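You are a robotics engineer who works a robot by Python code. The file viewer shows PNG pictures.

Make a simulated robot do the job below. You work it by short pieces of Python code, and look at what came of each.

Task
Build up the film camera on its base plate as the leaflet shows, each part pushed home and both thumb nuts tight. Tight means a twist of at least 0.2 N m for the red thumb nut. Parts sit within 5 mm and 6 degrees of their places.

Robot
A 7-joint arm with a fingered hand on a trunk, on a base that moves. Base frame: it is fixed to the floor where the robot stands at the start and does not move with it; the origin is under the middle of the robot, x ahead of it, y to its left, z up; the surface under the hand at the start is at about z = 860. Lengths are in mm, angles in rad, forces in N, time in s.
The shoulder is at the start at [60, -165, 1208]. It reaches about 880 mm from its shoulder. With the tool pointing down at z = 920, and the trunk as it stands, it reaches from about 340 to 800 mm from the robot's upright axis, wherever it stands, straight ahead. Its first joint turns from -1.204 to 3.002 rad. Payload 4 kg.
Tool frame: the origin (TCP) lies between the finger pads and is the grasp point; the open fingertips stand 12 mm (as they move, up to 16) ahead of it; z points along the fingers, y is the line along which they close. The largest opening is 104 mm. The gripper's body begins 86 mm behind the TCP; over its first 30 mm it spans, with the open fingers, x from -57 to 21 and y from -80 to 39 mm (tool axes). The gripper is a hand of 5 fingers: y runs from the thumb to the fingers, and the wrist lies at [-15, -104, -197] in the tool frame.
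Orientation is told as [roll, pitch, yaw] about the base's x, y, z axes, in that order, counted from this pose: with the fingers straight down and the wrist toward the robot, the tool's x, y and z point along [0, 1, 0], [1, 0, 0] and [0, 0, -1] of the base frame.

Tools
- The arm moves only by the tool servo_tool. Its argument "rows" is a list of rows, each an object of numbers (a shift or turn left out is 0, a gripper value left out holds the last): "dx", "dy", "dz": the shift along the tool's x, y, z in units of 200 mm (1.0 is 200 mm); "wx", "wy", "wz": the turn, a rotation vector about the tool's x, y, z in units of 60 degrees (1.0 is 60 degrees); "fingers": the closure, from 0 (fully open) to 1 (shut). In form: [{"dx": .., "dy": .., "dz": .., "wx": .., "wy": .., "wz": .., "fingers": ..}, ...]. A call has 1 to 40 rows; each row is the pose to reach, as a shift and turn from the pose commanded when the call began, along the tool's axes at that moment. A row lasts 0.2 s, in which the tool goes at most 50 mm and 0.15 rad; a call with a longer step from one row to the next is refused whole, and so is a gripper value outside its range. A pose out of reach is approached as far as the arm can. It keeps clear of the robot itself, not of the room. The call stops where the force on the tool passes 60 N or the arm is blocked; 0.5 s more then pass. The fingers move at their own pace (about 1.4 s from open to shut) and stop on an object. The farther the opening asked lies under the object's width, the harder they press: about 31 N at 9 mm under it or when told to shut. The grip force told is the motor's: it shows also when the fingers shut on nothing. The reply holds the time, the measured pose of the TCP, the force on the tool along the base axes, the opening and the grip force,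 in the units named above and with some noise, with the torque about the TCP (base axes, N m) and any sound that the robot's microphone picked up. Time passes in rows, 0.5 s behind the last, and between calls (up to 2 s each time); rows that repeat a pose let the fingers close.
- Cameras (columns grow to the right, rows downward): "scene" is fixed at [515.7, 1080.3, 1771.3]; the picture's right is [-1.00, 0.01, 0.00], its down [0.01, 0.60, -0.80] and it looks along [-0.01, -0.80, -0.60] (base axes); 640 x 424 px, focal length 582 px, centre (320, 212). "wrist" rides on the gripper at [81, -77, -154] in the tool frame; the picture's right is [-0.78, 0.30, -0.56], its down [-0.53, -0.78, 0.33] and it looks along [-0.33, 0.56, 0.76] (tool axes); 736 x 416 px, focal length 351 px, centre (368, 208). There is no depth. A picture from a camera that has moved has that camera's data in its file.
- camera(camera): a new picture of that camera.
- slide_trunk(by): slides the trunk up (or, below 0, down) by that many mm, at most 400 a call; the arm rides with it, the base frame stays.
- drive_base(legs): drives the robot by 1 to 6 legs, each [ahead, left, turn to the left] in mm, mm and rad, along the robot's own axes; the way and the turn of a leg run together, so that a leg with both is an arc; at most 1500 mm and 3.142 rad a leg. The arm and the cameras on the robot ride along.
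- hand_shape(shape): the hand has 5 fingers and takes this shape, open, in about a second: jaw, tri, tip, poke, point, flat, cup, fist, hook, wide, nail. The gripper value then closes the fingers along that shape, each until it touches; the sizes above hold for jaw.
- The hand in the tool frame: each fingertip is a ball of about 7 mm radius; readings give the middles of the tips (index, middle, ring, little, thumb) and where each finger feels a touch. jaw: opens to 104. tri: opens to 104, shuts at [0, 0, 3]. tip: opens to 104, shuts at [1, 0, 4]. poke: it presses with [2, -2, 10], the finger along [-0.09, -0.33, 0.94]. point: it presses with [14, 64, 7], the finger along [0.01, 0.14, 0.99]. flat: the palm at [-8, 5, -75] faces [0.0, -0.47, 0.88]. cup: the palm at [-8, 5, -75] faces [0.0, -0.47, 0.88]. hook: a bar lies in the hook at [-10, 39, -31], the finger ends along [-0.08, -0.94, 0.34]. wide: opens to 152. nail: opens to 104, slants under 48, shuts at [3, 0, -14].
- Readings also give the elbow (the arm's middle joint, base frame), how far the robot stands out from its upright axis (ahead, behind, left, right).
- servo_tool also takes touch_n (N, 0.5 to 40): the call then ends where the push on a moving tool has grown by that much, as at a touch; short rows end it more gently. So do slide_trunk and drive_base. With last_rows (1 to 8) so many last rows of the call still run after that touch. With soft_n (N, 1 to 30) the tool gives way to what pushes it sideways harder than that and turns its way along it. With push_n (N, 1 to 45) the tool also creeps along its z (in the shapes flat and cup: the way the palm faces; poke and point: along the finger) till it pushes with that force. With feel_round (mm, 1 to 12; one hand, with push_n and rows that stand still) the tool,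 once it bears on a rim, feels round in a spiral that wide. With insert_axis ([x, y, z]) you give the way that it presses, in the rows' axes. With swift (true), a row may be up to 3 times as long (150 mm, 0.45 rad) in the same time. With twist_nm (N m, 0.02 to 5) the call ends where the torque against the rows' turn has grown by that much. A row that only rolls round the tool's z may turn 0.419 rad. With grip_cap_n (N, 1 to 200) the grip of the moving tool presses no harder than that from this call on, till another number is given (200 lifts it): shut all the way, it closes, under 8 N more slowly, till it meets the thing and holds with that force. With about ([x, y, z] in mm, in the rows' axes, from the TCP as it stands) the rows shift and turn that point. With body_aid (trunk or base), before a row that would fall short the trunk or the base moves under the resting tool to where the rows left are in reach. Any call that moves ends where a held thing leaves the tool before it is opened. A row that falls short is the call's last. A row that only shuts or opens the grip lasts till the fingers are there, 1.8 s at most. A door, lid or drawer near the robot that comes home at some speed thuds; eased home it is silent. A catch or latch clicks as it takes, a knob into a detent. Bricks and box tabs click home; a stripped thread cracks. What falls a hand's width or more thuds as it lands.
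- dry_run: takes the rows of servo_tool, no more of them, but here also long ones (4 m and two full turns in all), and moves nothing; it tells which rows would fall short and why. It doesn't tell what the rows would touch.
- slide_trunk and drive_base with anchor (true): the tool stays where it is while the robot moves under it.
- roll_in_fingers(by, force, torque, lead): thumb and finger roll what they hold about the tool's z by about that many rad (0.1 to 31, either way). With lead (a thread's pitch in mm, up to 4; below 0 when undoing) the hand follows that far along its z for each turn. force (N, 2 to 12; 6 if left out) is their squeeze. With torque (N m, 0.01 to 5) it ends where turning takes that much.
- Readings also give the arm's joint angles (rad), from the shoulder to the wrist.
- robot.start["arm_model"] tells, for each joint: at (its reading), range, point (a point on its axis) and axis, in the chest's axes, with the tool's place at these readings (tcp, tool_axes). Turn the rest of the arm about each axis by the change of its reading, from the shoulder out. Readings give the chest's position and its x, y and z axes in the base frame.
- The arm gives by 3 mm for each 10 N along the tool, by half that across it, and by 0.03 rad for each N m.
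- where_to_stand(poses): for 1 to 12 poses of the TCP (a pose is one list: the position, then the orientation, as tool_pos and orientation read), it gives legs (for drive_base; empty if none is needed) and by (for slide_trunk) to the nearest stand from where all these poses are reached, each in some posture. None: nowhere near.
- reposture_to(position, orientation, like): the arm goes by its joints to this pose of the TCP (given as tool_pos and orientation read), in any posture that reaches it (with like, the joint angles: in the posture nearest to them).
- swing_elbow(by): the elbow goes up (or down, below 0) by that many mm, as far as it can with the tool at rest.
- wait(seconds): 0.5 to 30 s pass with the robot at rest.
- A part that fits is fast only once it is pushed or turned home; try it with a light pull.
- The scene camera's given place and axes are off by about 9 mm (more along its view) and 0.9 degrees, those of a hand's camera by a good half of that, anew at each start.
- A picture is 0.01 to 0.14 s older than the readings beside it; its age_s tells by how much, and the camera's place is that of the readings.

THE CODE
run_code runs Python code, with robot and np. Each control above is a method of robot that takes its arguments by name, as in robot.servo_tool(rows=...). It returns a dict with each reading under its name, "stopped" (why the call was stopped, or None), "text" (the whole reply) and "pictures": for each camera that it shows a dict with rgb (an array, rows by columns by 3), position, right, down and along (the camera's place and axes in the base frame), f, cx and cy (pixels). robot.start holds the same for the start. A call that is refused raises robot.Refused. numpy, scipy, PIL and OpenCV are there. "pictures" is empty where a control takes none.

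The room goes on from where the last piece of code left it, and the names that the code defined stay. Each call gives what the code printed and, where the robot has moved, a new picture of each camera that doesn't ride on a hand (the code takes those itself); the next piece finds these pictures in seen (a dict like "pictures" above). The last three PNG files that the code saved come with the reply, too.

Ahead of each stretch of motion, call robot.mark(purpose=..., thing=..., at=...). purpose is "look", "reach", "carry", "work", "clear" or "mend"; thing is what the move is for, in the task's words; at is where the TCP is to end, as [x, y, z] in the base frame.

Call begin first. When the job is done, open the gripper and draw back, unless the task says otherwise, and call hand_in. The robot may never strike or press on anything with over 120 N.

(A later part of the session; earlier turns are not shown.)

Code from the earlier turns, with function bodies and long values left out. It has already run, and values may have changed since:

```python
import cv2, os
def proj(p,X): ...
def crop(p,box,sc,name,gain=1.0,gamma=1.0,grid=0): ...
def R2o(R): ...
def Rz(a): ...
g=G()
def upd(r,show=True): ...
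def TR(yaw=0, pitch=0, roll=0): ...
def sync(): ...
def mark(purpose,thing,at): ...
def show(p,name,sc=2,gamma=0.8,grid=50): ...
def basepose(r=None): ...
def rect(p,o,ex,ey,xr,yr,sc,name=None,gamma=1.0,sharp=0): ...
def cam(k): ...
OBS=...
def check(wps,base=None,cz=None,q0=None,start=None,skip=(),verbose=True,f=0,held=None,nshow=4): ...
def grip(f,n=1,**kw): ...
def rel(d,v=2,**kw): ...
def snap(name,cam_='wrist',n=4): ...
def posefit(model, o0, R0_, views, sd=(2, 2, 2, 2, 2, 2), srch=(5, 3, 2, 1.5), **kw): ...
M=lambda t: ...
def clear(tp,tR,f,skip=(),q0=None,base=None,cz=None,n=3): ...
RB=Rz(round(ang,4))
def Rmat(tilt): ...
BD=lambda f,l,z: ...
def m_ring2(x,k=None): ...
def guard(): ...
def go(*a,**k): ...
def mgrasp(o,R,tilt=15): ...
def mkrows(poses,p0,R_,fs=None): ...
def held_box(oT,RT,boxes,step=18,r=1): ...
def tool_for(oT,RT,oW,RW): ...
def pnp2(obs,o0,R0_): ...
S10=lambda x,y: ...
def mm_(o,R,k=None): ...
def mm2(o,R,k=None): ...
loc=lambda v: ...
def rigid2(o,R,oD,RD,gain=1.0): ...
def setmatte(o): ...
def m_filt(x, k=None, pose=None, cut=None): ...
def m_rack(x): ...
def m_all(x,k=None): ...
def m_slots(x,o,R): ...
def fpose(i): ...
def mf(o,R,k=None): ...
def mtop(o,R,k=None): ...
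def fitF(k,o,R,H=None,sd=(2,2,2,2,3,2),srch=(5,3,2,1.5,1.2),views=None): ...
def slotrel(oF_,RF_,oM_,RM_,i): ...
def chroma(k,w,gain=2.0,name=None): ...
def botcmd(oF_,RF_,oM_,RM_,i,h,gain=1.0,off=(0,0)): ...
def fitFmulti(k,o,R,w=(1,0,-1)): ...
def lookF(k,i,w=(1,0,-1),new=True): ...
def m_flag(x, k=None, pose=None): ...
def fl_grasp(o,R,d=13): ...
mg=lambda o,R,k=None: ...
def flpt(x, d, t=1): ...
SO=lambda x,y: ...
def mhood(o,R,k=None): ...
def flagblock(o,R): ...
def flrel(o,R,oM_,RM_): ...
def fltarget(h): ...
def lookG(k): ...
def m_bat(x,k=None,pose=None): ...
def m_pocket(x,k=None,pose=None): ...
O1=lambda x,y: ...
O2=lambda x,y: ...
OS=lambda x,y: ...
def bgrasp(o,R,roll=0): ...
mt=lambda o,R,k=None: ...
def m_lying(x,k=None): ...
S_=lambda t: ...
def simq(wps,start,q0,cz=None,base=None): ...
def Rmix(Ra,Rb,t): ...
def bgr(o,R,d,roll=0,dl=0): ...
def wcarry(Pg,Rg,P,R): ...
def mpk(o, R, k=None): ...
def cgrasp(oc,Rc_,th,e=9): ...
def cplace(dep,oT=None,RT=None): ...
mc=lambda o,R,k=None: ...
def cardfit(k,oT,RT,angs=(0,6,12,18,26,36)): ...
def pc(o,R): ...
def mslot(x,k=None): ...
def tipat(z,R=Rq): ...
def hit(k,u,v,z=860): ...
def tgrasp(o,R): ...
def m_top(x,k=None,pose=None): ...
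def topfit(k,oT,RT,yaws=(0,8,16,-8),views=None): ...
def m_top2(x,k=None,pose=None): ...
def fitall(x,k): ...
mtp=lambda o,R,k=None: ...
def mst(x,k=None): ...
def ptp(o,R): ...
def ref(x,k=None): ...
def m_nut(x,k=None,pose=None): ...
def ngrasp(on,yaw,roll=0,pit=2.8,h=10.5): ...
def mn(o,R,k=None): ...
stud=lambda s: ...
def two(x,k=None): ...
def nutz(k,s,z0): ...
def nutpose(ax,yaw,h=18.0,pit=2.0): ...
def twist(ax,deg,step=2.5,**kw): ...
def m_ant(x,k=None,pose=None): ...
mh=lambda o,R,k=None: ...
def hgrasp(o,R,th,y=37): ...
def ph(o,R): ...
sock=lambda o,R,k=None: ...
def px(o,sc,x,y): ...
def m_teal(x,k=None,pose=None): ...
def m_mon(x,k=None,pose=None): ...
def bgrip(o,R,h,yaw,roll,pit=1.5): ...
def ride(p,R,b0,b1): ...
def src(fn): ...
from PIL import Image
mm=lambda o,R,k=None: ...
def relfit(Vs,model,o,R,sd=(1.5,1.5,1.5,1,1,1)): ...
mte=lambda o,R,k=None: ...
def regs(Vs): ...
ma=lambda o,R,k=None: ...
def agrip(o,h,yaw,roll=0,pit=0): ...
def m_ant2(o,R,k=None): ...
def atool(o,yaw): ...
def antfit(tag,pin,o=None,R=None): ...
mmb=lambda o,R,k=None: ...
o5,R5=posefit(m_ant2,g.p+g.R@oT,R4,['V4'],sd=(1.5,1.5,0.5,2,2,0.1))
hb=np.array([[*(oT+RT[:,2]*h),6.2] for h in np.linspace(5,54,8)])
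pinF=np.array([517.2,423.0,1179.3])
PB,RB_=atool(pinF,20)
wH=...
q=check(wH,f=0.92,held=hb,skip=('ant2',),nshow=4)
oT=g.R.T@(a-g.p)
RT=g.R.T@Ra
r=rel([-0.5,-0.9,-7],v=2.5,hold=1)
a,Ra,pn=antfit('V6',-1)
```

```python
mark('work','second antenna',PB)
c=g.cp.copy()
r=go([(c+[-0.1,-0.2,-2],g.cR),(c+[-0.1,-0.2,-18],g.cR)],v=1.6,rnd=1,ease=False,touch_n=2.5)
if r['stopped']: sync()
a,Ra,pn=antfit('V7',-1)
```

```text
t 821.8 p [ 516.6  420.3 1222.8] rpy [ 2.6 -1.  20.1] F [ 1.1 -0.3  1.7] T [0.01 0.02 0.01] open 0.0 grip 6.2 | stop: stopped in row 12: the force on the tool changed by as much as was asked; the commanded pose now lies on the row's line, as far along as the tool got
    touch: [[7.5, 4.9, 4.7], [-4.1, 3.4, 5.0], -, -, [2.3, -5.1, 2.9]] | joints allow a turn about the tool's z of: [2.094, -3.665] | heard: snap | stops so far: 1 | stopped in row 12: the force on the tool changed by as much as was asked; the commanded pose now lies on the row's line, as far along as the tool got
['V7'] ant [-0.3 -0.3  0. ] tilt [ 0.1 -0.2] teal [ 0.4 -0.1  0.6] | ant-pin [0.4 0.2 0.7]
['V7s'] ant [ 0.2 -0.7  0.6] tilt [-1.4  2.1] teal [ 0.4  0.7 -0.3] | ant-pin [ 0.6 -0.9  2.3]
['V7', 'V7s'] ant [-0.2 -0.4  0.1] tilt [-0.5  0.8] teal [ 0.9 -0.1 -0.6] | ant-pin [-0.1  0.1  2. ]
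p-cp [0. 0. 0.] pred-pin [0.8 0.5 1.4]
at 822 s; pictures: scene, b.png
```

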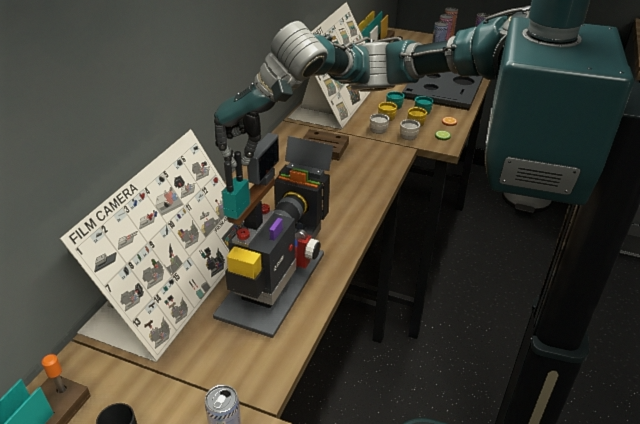

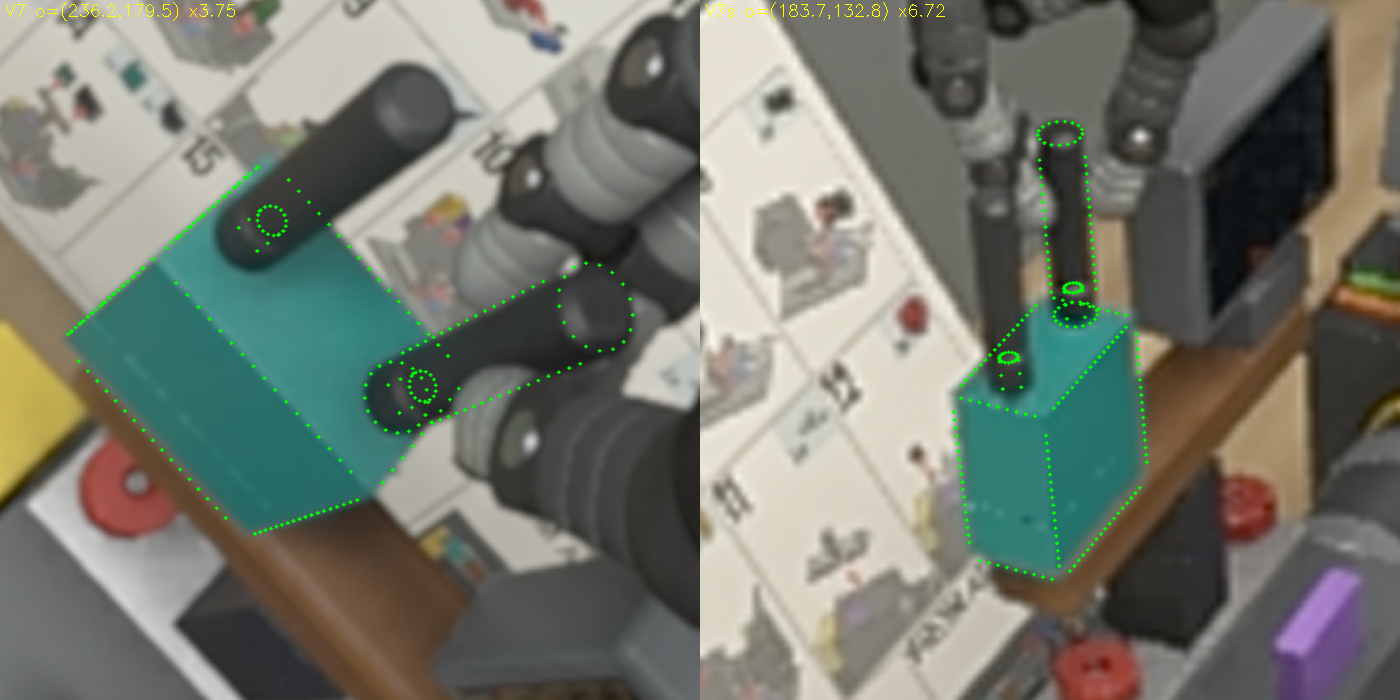

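```python
OBS['ant2']=(np.array([517.1,423,1179.3]),np.eye(3),[-6,-6,0],[6,6,59])
pc=cam('V1'); Rv=None
# hand camera in the tool frame, from the last picture
pv=cam('V7'); cT=g.R.T@(pv['position']-g.p); ax={k:g.R.T@pv[k] for k in('right','down','along')}
mask=cam('V1')['mask']; print(mask.shape,mask.mean().round(2))
K=dict(mon=(501,331,1124),teal=(501,441,1124),mb=(455,250,912),br=(455,285,912),rb=(455,330,912),nutF=(503,340,1055),nutR=(503,430,1055),flag=(470,175,1055),ant=(516,440,1230))
def vis(P,R):
    C=P+R@cT; o={}
    for k,X in K.items():
        d=R.T@(np.array(X,float)-C); z=d@ax['along']; u=368+351*d@ax['right']/z; v=208+351*d@ax['down']/z
        o[k]=bool(z>0 and 8<u<728 and 8<v<408 and not mask[int(v),int(u)])
    return o,C
c=g.cp.copy(); Rc=g.cR.copy(); best=[]
for f_ in (340,380):
  for l_ in (230,290,350):
    for z_ in (1090,1150,1210):
      for yaw,pit,roll in ((0,0,0),(0,15,0),(20,0,0),(20,15,0),(20,15,-15),(40,10,-20),(40,20,-30),(60,10,-40)):
        P=np.array([f_,l_,z_],float); R=TR(yaw,pit,roll); o,C=vis(P,R)
        if sum(o.values())>=6: best.append((sum(o.values()),f_,l_,z_,yaw,pit,roll,C.round().tolist(),[k for k in o if not o[k]]))
best.sort(key=lambda x:-x[0]); print(len(best))
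n=0
for b in best[:70]:
    P=np.array(b[1:4],float); R=TR(*b[4:7]); w=[(c+[0,-3,45],Rc),(np.array([440,400,1268.]),Rmix(Rc,R,0.2)),(P,R)]
    q,info=simq(w,(c,Rc),g.q)
    if info['err']<0.01 and info['m']>0.06 and info['q2']<1.35: print(b,info['m'],info['q2']); n+=1
    if n>14: break
```

```text
(416, 736) 0.25
126
(8, 380, 350, 1090, 40, 20, -30, [205.0, 399.0, 1145.0], ['flag']) 0.08 0.52
at 822 s; pictures: none, as the robot has not moved
```

```python
out=[]
for f_,l_,z_,yaw,pit,roll in [(f_,l_,z_,*o) for f_ in (350,375) for l_ in (370,420) for z_ in (1090,1140) for o in ((30,15,-20),(40,20,-30),(35,10,-30),(45,10,-35),(25,20,-15))]:
    P=np.array([f_,l_,z_],float); R=TR(yaw,pit,roll); o,C=vis(P,R)
    if sum(o.values())<6: continue
    w=[(c+[0,-3,45],Rc),(np.array([440,415,1268.]),Rmix(Rc,R,0.15)),(P,R)]
    q,info=simq(w,(c,Rc),g.q)
    if info['err']<0.01: out.append((sum(o.values()),float(info['m']),info['j'],f_,l_,z_,yaw,pit,roll,C.round().tolist(),[k for k in o if not o[k]]))
for x in sorted(out,key=lambda x:(-x[0],-x[1]))[:14]: print(x)
```

```text
(8, 0.07, 4, 375, 370, 1140, 30, 15, -20, [219.0, 433.0, 1228.0], ['flag'])
(8, 0.02, 6, 350, 370, 1140, 30, 15, -20, [194.0, 433.0, 1228.0], ['mon'])
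(8, 0.02, 6, 350, 370, 1140, 40, 20, -30, [175.0, 419.0, 1195.0], ['flag'])
(8, 0.02, 6, 350, 370, 1140, 35, 10, -30, [189.0, 440.0, 1212.0], ['mon'])
(8, 0.02, 4, 350, 370, 1140, 25, 20, -15, [195.0, 432.0, 1229.0], ['mon'])
(8, 0.02, 6, 375, 370, 1140, 35, 10, -30, [214.0, 440.0, 1212.0], ['flag'])
(7, 0.15, 6, 375, 370, 1090, 45, 10, -35, [201.0, 418.0, 1149.0], ['mon', 'flag'])
(7, 0.12, 4, 375, 370, 1090, 25, 20, -15, [220.0, 432.0, 1179.0], ['mon', 'nutF'])
(7, 0.09, 6, 350, 370, 1090, 30, 15, -20, [194.0, 433.0, 1178.0], ['mon', 'nutF'])
(7, 0.08, 4, 350, 370, 1090, 25, 20, -15, [195.0, 432.0, 1179.0], ['mon', 'nutF'])
(7, 0.08, 6, 375, 370, 1140, 45, 10, -35, [201.0, 418.0, 1199.0], ['flag', 'ant'])
(7, 0.06, 4, 375, 370, 1140, 40, 20, -30, [200.0, 419.0, 1195.0], ['mb', 'flag'])
(7, 0.06, 4, 375, 370, 1140, 25, 20, -15, [220.0, 432.0, 1229.0], ['mon', 'flag'])
(7, 0.02, 6, 350, 370, 1090, 35, 10, -30, [189.0, 440.0, 1162.0], ['mon', 'nutF'])
at 822 s; pictures: none, as the robot has not moved
```

```python
Pf=np.array([372,362,1100.]); Rf=TR(38,18,-28)
wZ=[(c+[0,-3,46],Rc),(np.array([435,412,1266.]),Rmix(Rc,Rf,0.1)),(Pf,Rf)]
check(wZ[:2],f=0.68,nshow=4); 
q,info=simq(wZ,(c,Rc),g.q); print(info); check(wZ[2:],start=wZ[1],q0=simq(wZ[:2],(c,Rc),g.q)[0],f=0.2,nshow=4); print(vis(Pf,Rf))
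import io,contextlib
buf=io.StringIO()
with contextlib.redirect_stdout(buf): go(wZ,v=32,w=0.1,dry=True)
print(buf.getvalue())
if 'every row is in reach' in buf.getvalue():
    mark('clear','second antenna',Pf)
    r=grip(0.68,n=1,grip_cap_n=200)
    if r['opening']>26:
        r=go(wZ,f=0.2,fspan=(0.45,1),v=32,w=0.1,hold=1)
        snap('Z1'); snap('Z1s','scene')
        show(cam('Z1'),'a.png',gamma=0.7)
        crop(cam('Z1s'),(195,120,355,345),5,'b.png',gamma=0.75)
```

```text
ik err 0.000 margin (0.14, 6) q [ 1.22  0.36 -1.07  2.2   0.78 -1.87  1.17] elbow [ 389.   77. 1310.]
    arm [('ant2', 71, 22, 0.0), ('ant1', 87, 22, 0.0), ('mon', 98, 22, 0.0), ('tealp', 118, 22, 0.0)]
    hand [('ant2', 7, 0, 0.0), ('ant1', 13, 0, 0.0), ('mon', 34, 52, 0.0), ('tealp', 35, 0, 0.0)]
{'err': np.float64(0.0), 'm': np.float64(0.09), 'j': 4, 'step': np.float64(0.19), 'q2': np.float64(0.45), 'q6': np.float64(1.66), 'n': 11}
ik err 0.000 margin (0.09, 4) q [ 1.03  0.45 -1.86  2.4  -0.19 -1.86  1.17] elbow [ 350.   45. 1245.]
    arm [('flag', 115, 6, 0.89), ('ant2', 133, 22, 0.22), ('mon', 137, 22, 0.33), ('ant1', 145, 22, 0.11)]
    hand [('ant2', 28, 13, 0.0), ('ant1', 37, 0, 0.0), ('mon', 45, 13, 0.22), ('teal', 46, 13, 0.33)]
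({'mon': True, 'teal': True, 'mb': True, 'br': True, 'rb': True, 'nutF': True, 'nutR': True, 'flag': False, 'ant': True}, array([ 201.4810585 ,  414.4835453 , 1163.83196032]))
12 rows: every row is in reach
fingertips at the last pose, as now bent (base frame): [[492.0, 201.0, 1095.0], [488.0, 183.0, 1102.0], [455.0, 194.0, 1164.0], [453.0, 184.0, 1173.0], [473.0, 189.0, 1093.0]]

t 823.5 p [ 516.6  420.3 1222.3] rpy [ 2.6 -1.  20.1] F [-0.3 -0.7  0.1] T [ 0.01  0.02 -0.01] open 33.0 grip 0.1 | stop: None
    mean force: [0.08, -0.04, 0.6] | joints allow a turn about the tool's z of: [2.094, -3.665] | stops so far: 1
t 827.4 p [ 373.6  361.6 1100.7] rpy [-27.8 -18.2  37.7] F [-0.7  0.   0.6] T [ 0.01  0.03 -0.03] open 86.0 grip 0.0 | stop: None
    joints allow a turn about the tool's z of: [0.175, -5.061] | stops so far: 1
at 827 s; pictures: scene, a.png, b.png
```

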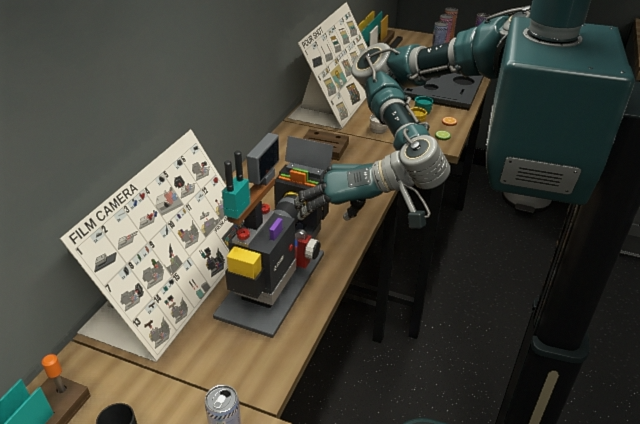

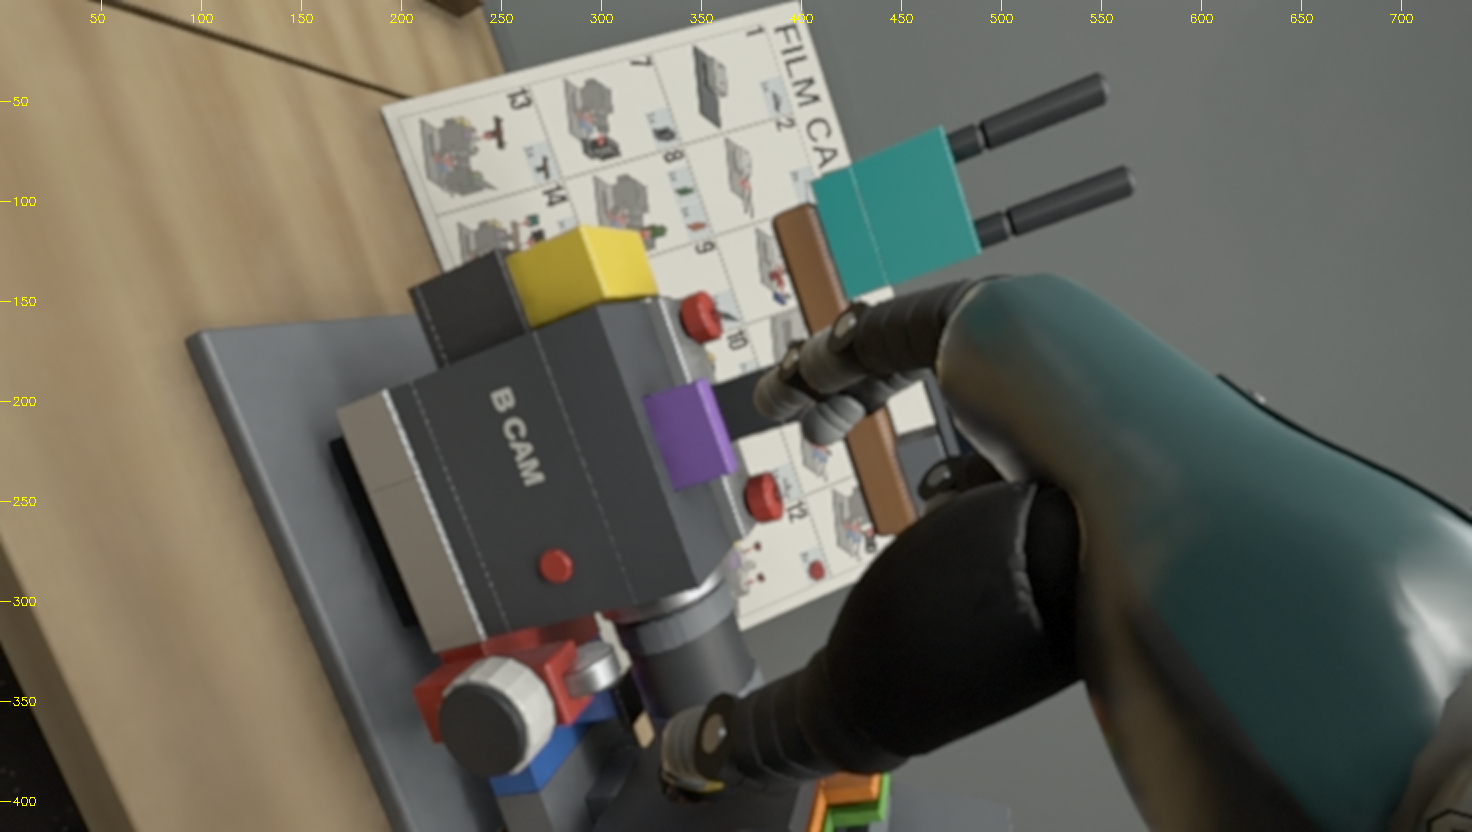

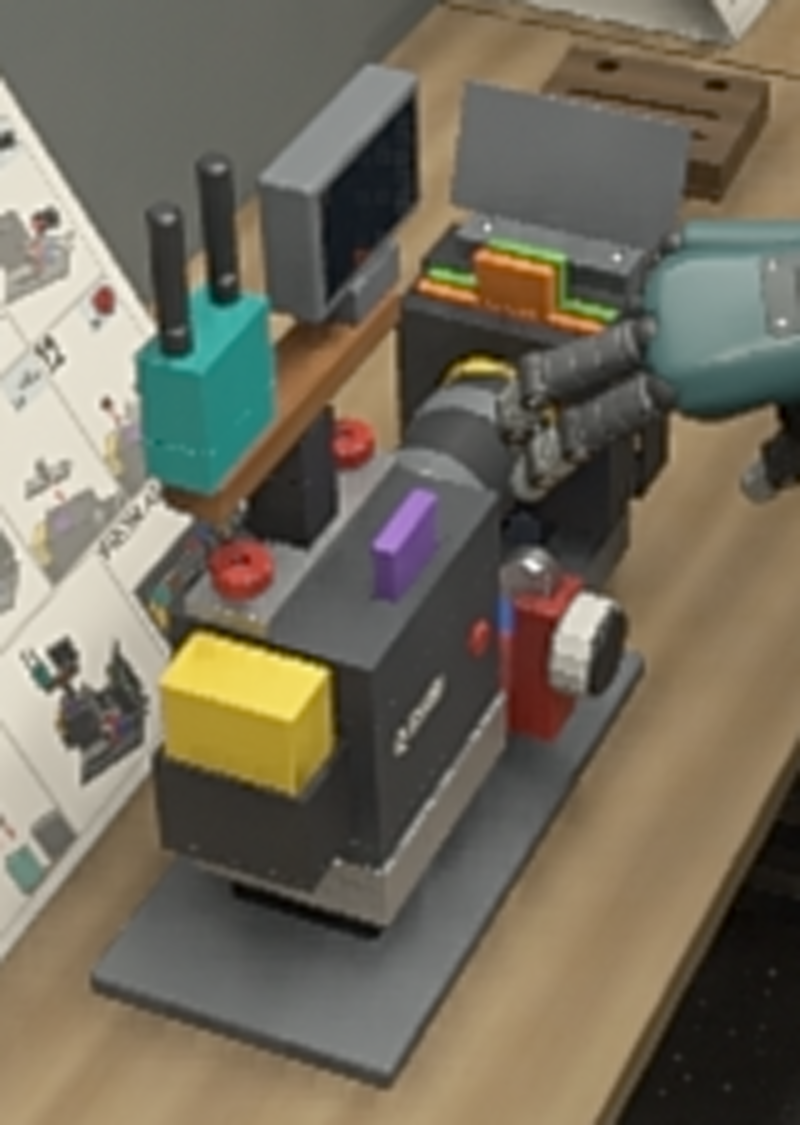

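```python
p=cam('Z1')
A=rect(p,[501.5,520,850],[0,-1,0],[0,0,1],(0,330),(0,400),3.0,gamma=0.65,sharp=0.8)
B=rect(p,[501.5,400,1090],[0,-1,0],[0,0,1],(0,110),(0,66.7),9.0,gamma=0.65,sharp=0.8)
C=rect(p,[455,345,880],[0,-1,0],[0,0,1],(0,110),(0,66.6),9.0,gamma=0.6,sharp=0.8)
BC=np.vstack([B,C]); h=min(A.shape[0],BC.shape[0])
Image.fromarray(np.hstack([A[:h],BC[:h]])).save('a.png')
s0=robot.start['pictures']['scene']['rgb']; s1=cam('Z1s')['rgb']
Image.fromarray(np.vstack([s0,s1])).resize((1120,1484),Image.LANCZOS).save('b.png')
a_,Ra_=posefit(mmb,g.matte[0],g.matte[1],['Z1','Z1s'],sd=(1,3,1,0.5,0.5,0.5),verbose=False); print('matte',a_.round(1))
print(clear(g.p,g.R,0.2)[3])
```

```text
matte [495.3 250.2 912.7]
[[(59, 'card'), (72, 'body'), (78, 'handle')], [(122, 'flag'), (166, 'card'), (169, 'mon')]]
at 827 s; pictures: a.png, b.png
```

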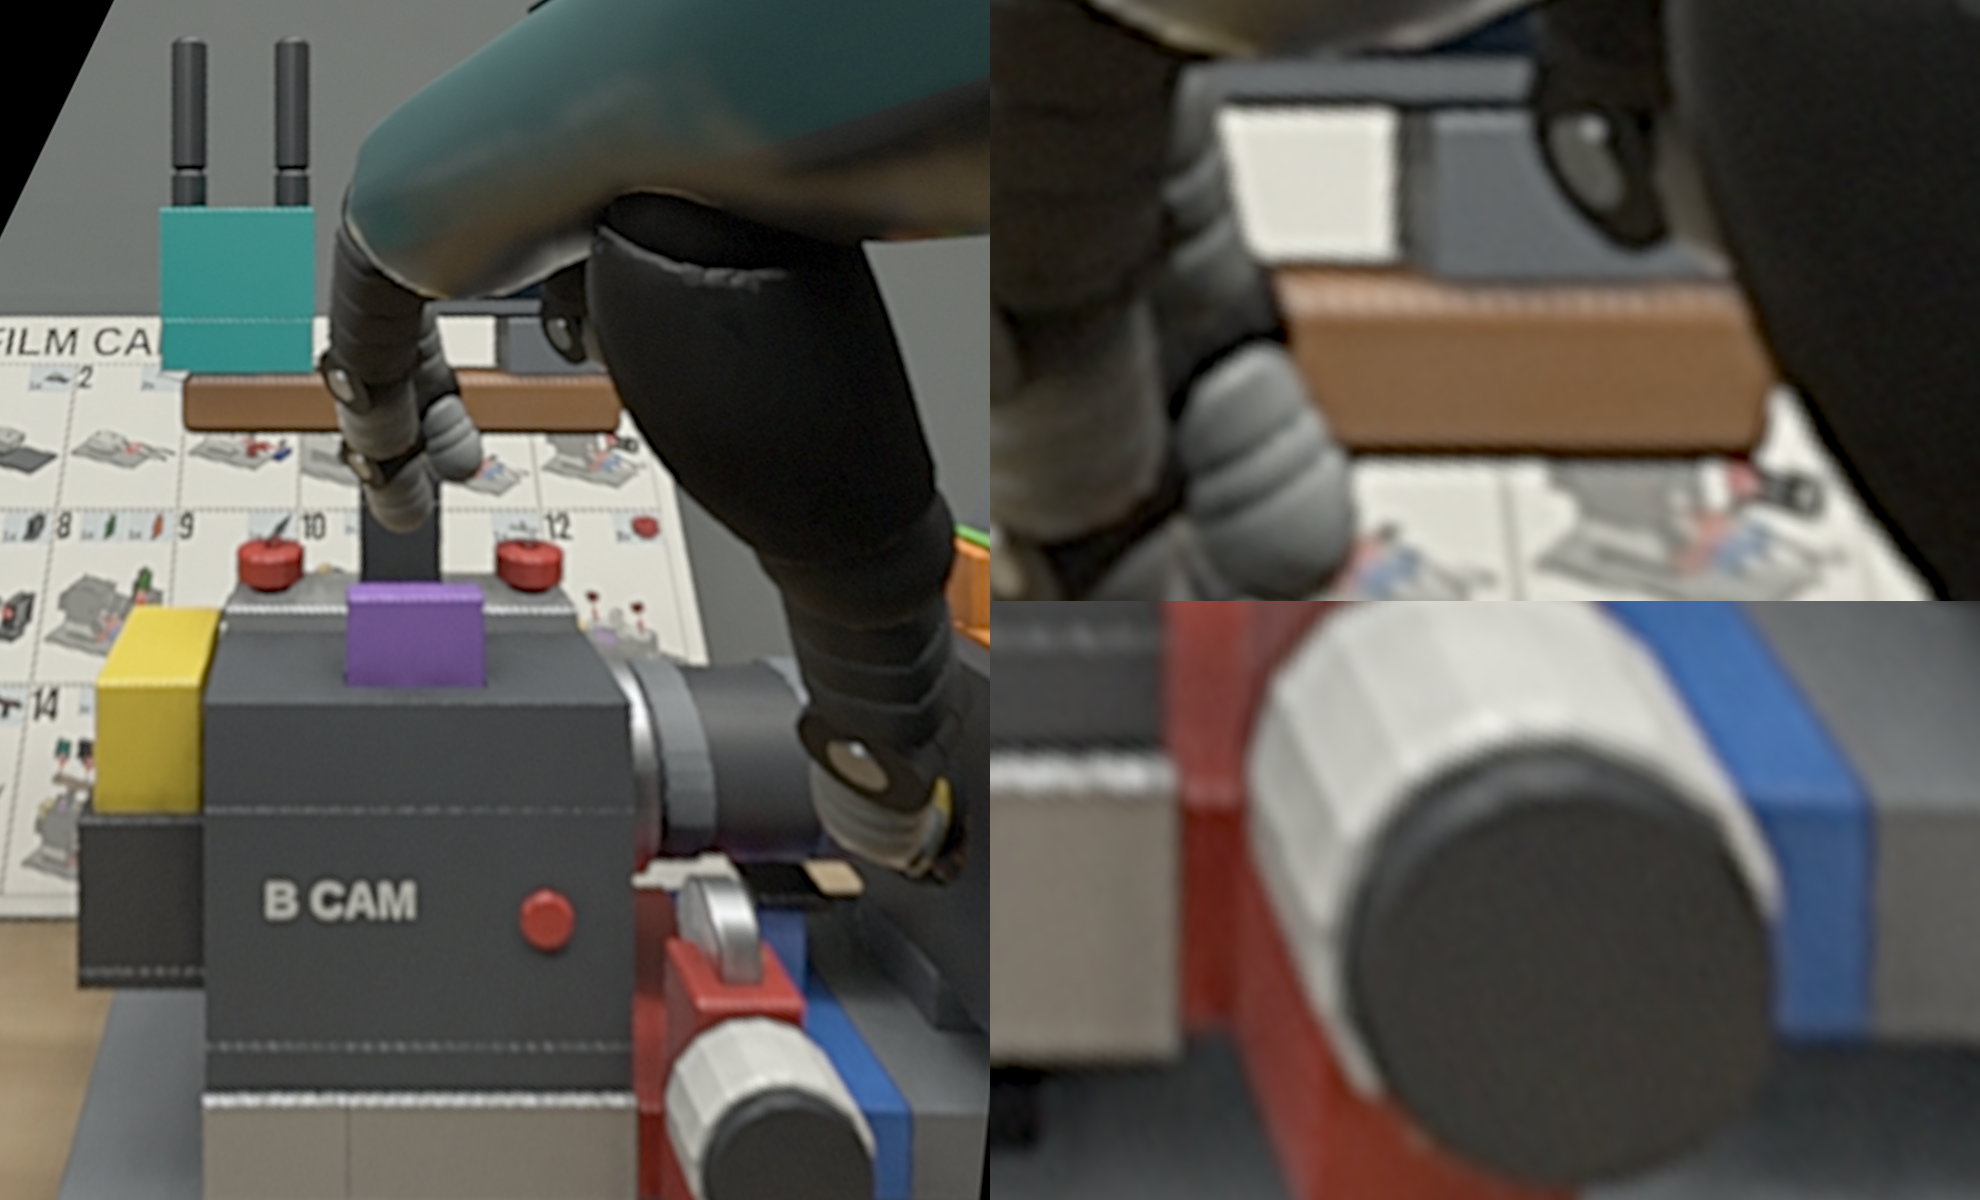

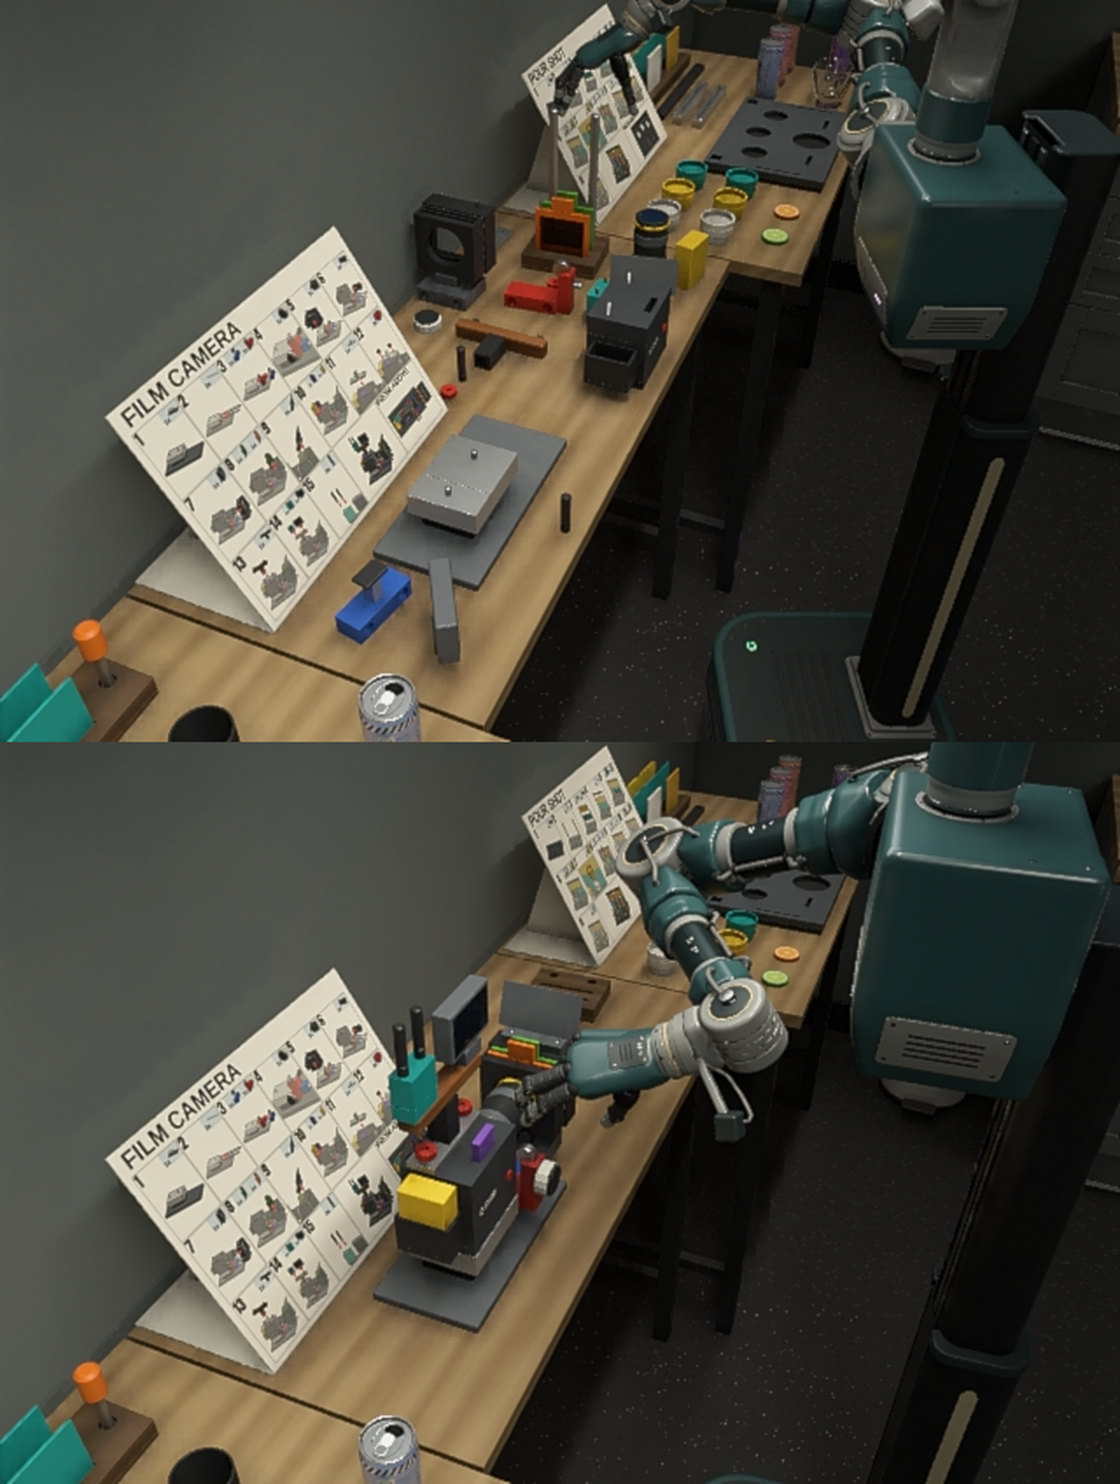

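```python
B_=np.array([[*(RB.T@np.r_[l['robot x, y, heading'][:2],0])[:2]] for l in g.log if 'robot x, y, heading' in l]); print(B_.min(0),B_.max(0), basepose())
p=cam('Z1s'); im=np.ascontiguousarray((255*(p['rgb']/255.)**0.5).astype(np.uint8))
b=basepose()
for back,col in((0,(0,255,0)),(120,(255,255,0))):
    pts=np.array([np.r_[b[:2],0]+Rz(b[2])@np.array([x-back,y,0]) for x,y in((240,240),(240,-240),(-240,-240),(-240,240))])
    U=proj(p,pts).round().astype(np.int32); print(U.tolist()); cv2.polylines(im,[U],True,col,1)
Image.fromarray(im).resize((1280,848)).save('a.png')
```

```text
[-69.91693983  -1.58491933] [ 61.46496828 306.49346596] [ -1.7943924  304.60064044   5.35397037]
[[343, 590], [380, 437], [528, 477], [526, 652]]
[[387, 605], [416, 446], [568, 488], [576, 669]]
at 827 s; pictures: a.png
```

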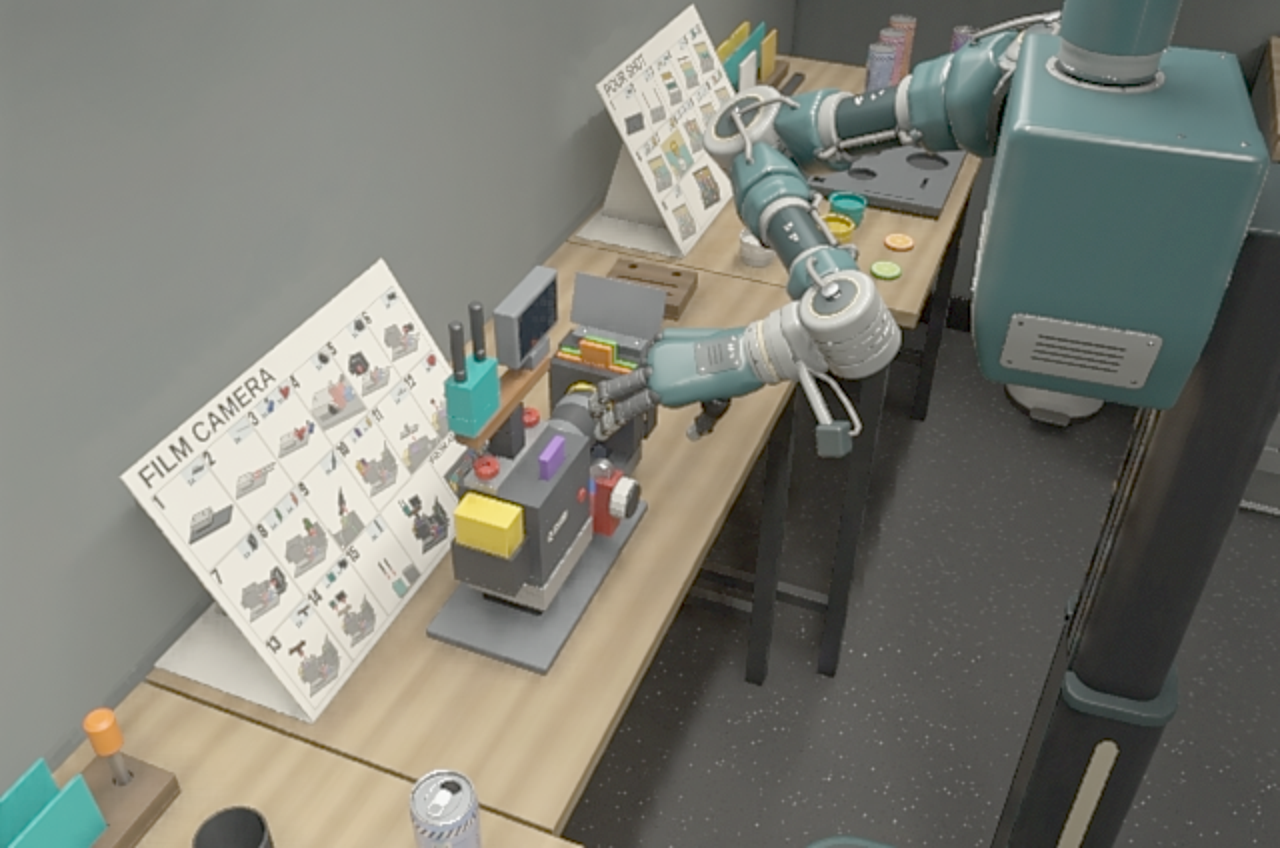

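```python
mark('clear','film camera',g.p+Rz(5.35)@np.array([-70,0,0.]))
r=upd(robot.drive_base(legs=[[-70,0,0]])); sync()
snap('Z2'); snap('Z2s','scene')
print(clear(g.p,g.R,0.2)[3])
A=rect(cam('Z2'),[501.5,540,850],[0,-1,0],[0,0,1],(0,430),(0,400),2.6,gamma=0.65,sharp=0.8)
Image.fromarray(A).save('a.png')
crop(cam('Z2s'),(195,120,355,345),5,'b.png',gamma=0.75)
```

```text
t 829.0 p [ 303.5  354.6 1100.4] rpy [-27.8 -18.2  37.8] F [ 0.1 -0.5 -0.5] T [-0.03 -0.   -0.01] open 86.0 grip 0.0 | stop: None
    stops so far: 1
[[(117, 'card'), (122, 'body'), (144, 'ring')], [(159, 'flag'), (213, 'flagb'), (215, 'matte')]]
at 829 s; pictures: scene, a.png, b.png
```

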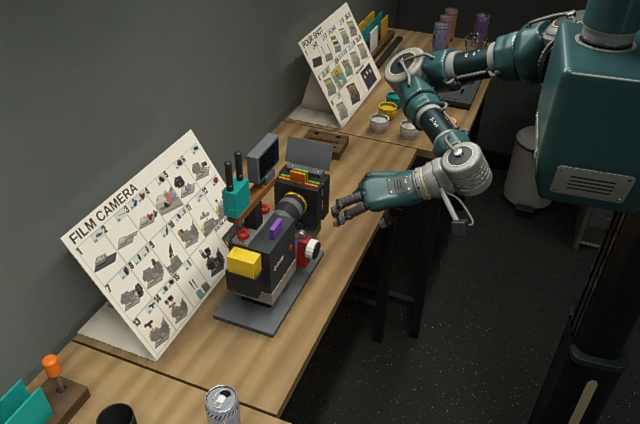

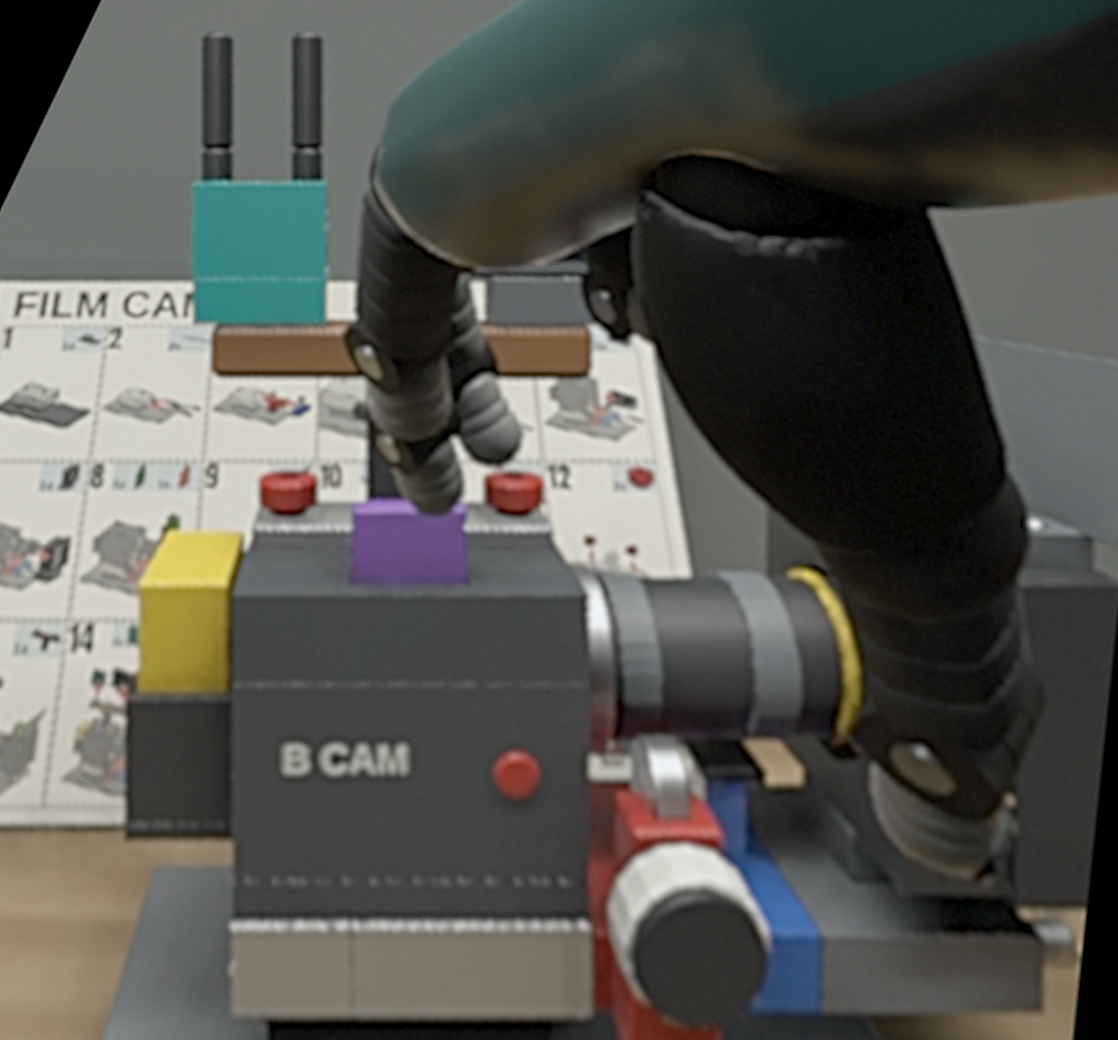

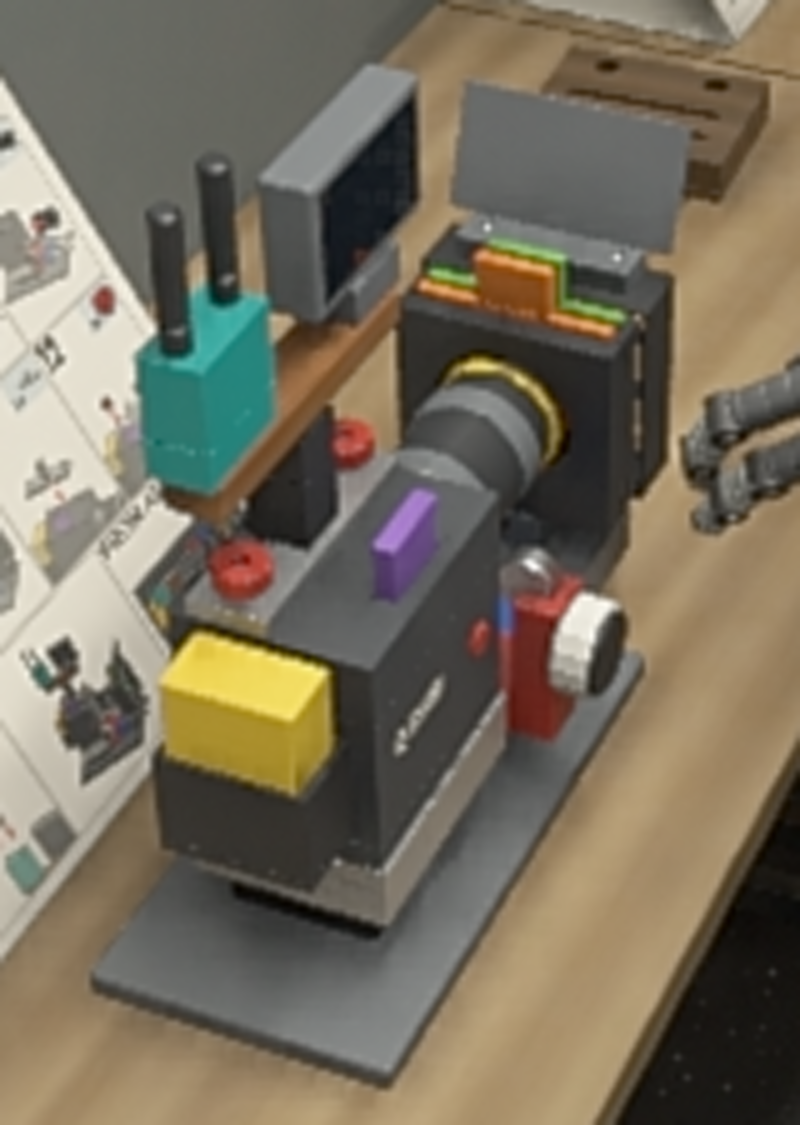

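Request:
hand_in()

```text
Handed in.
```

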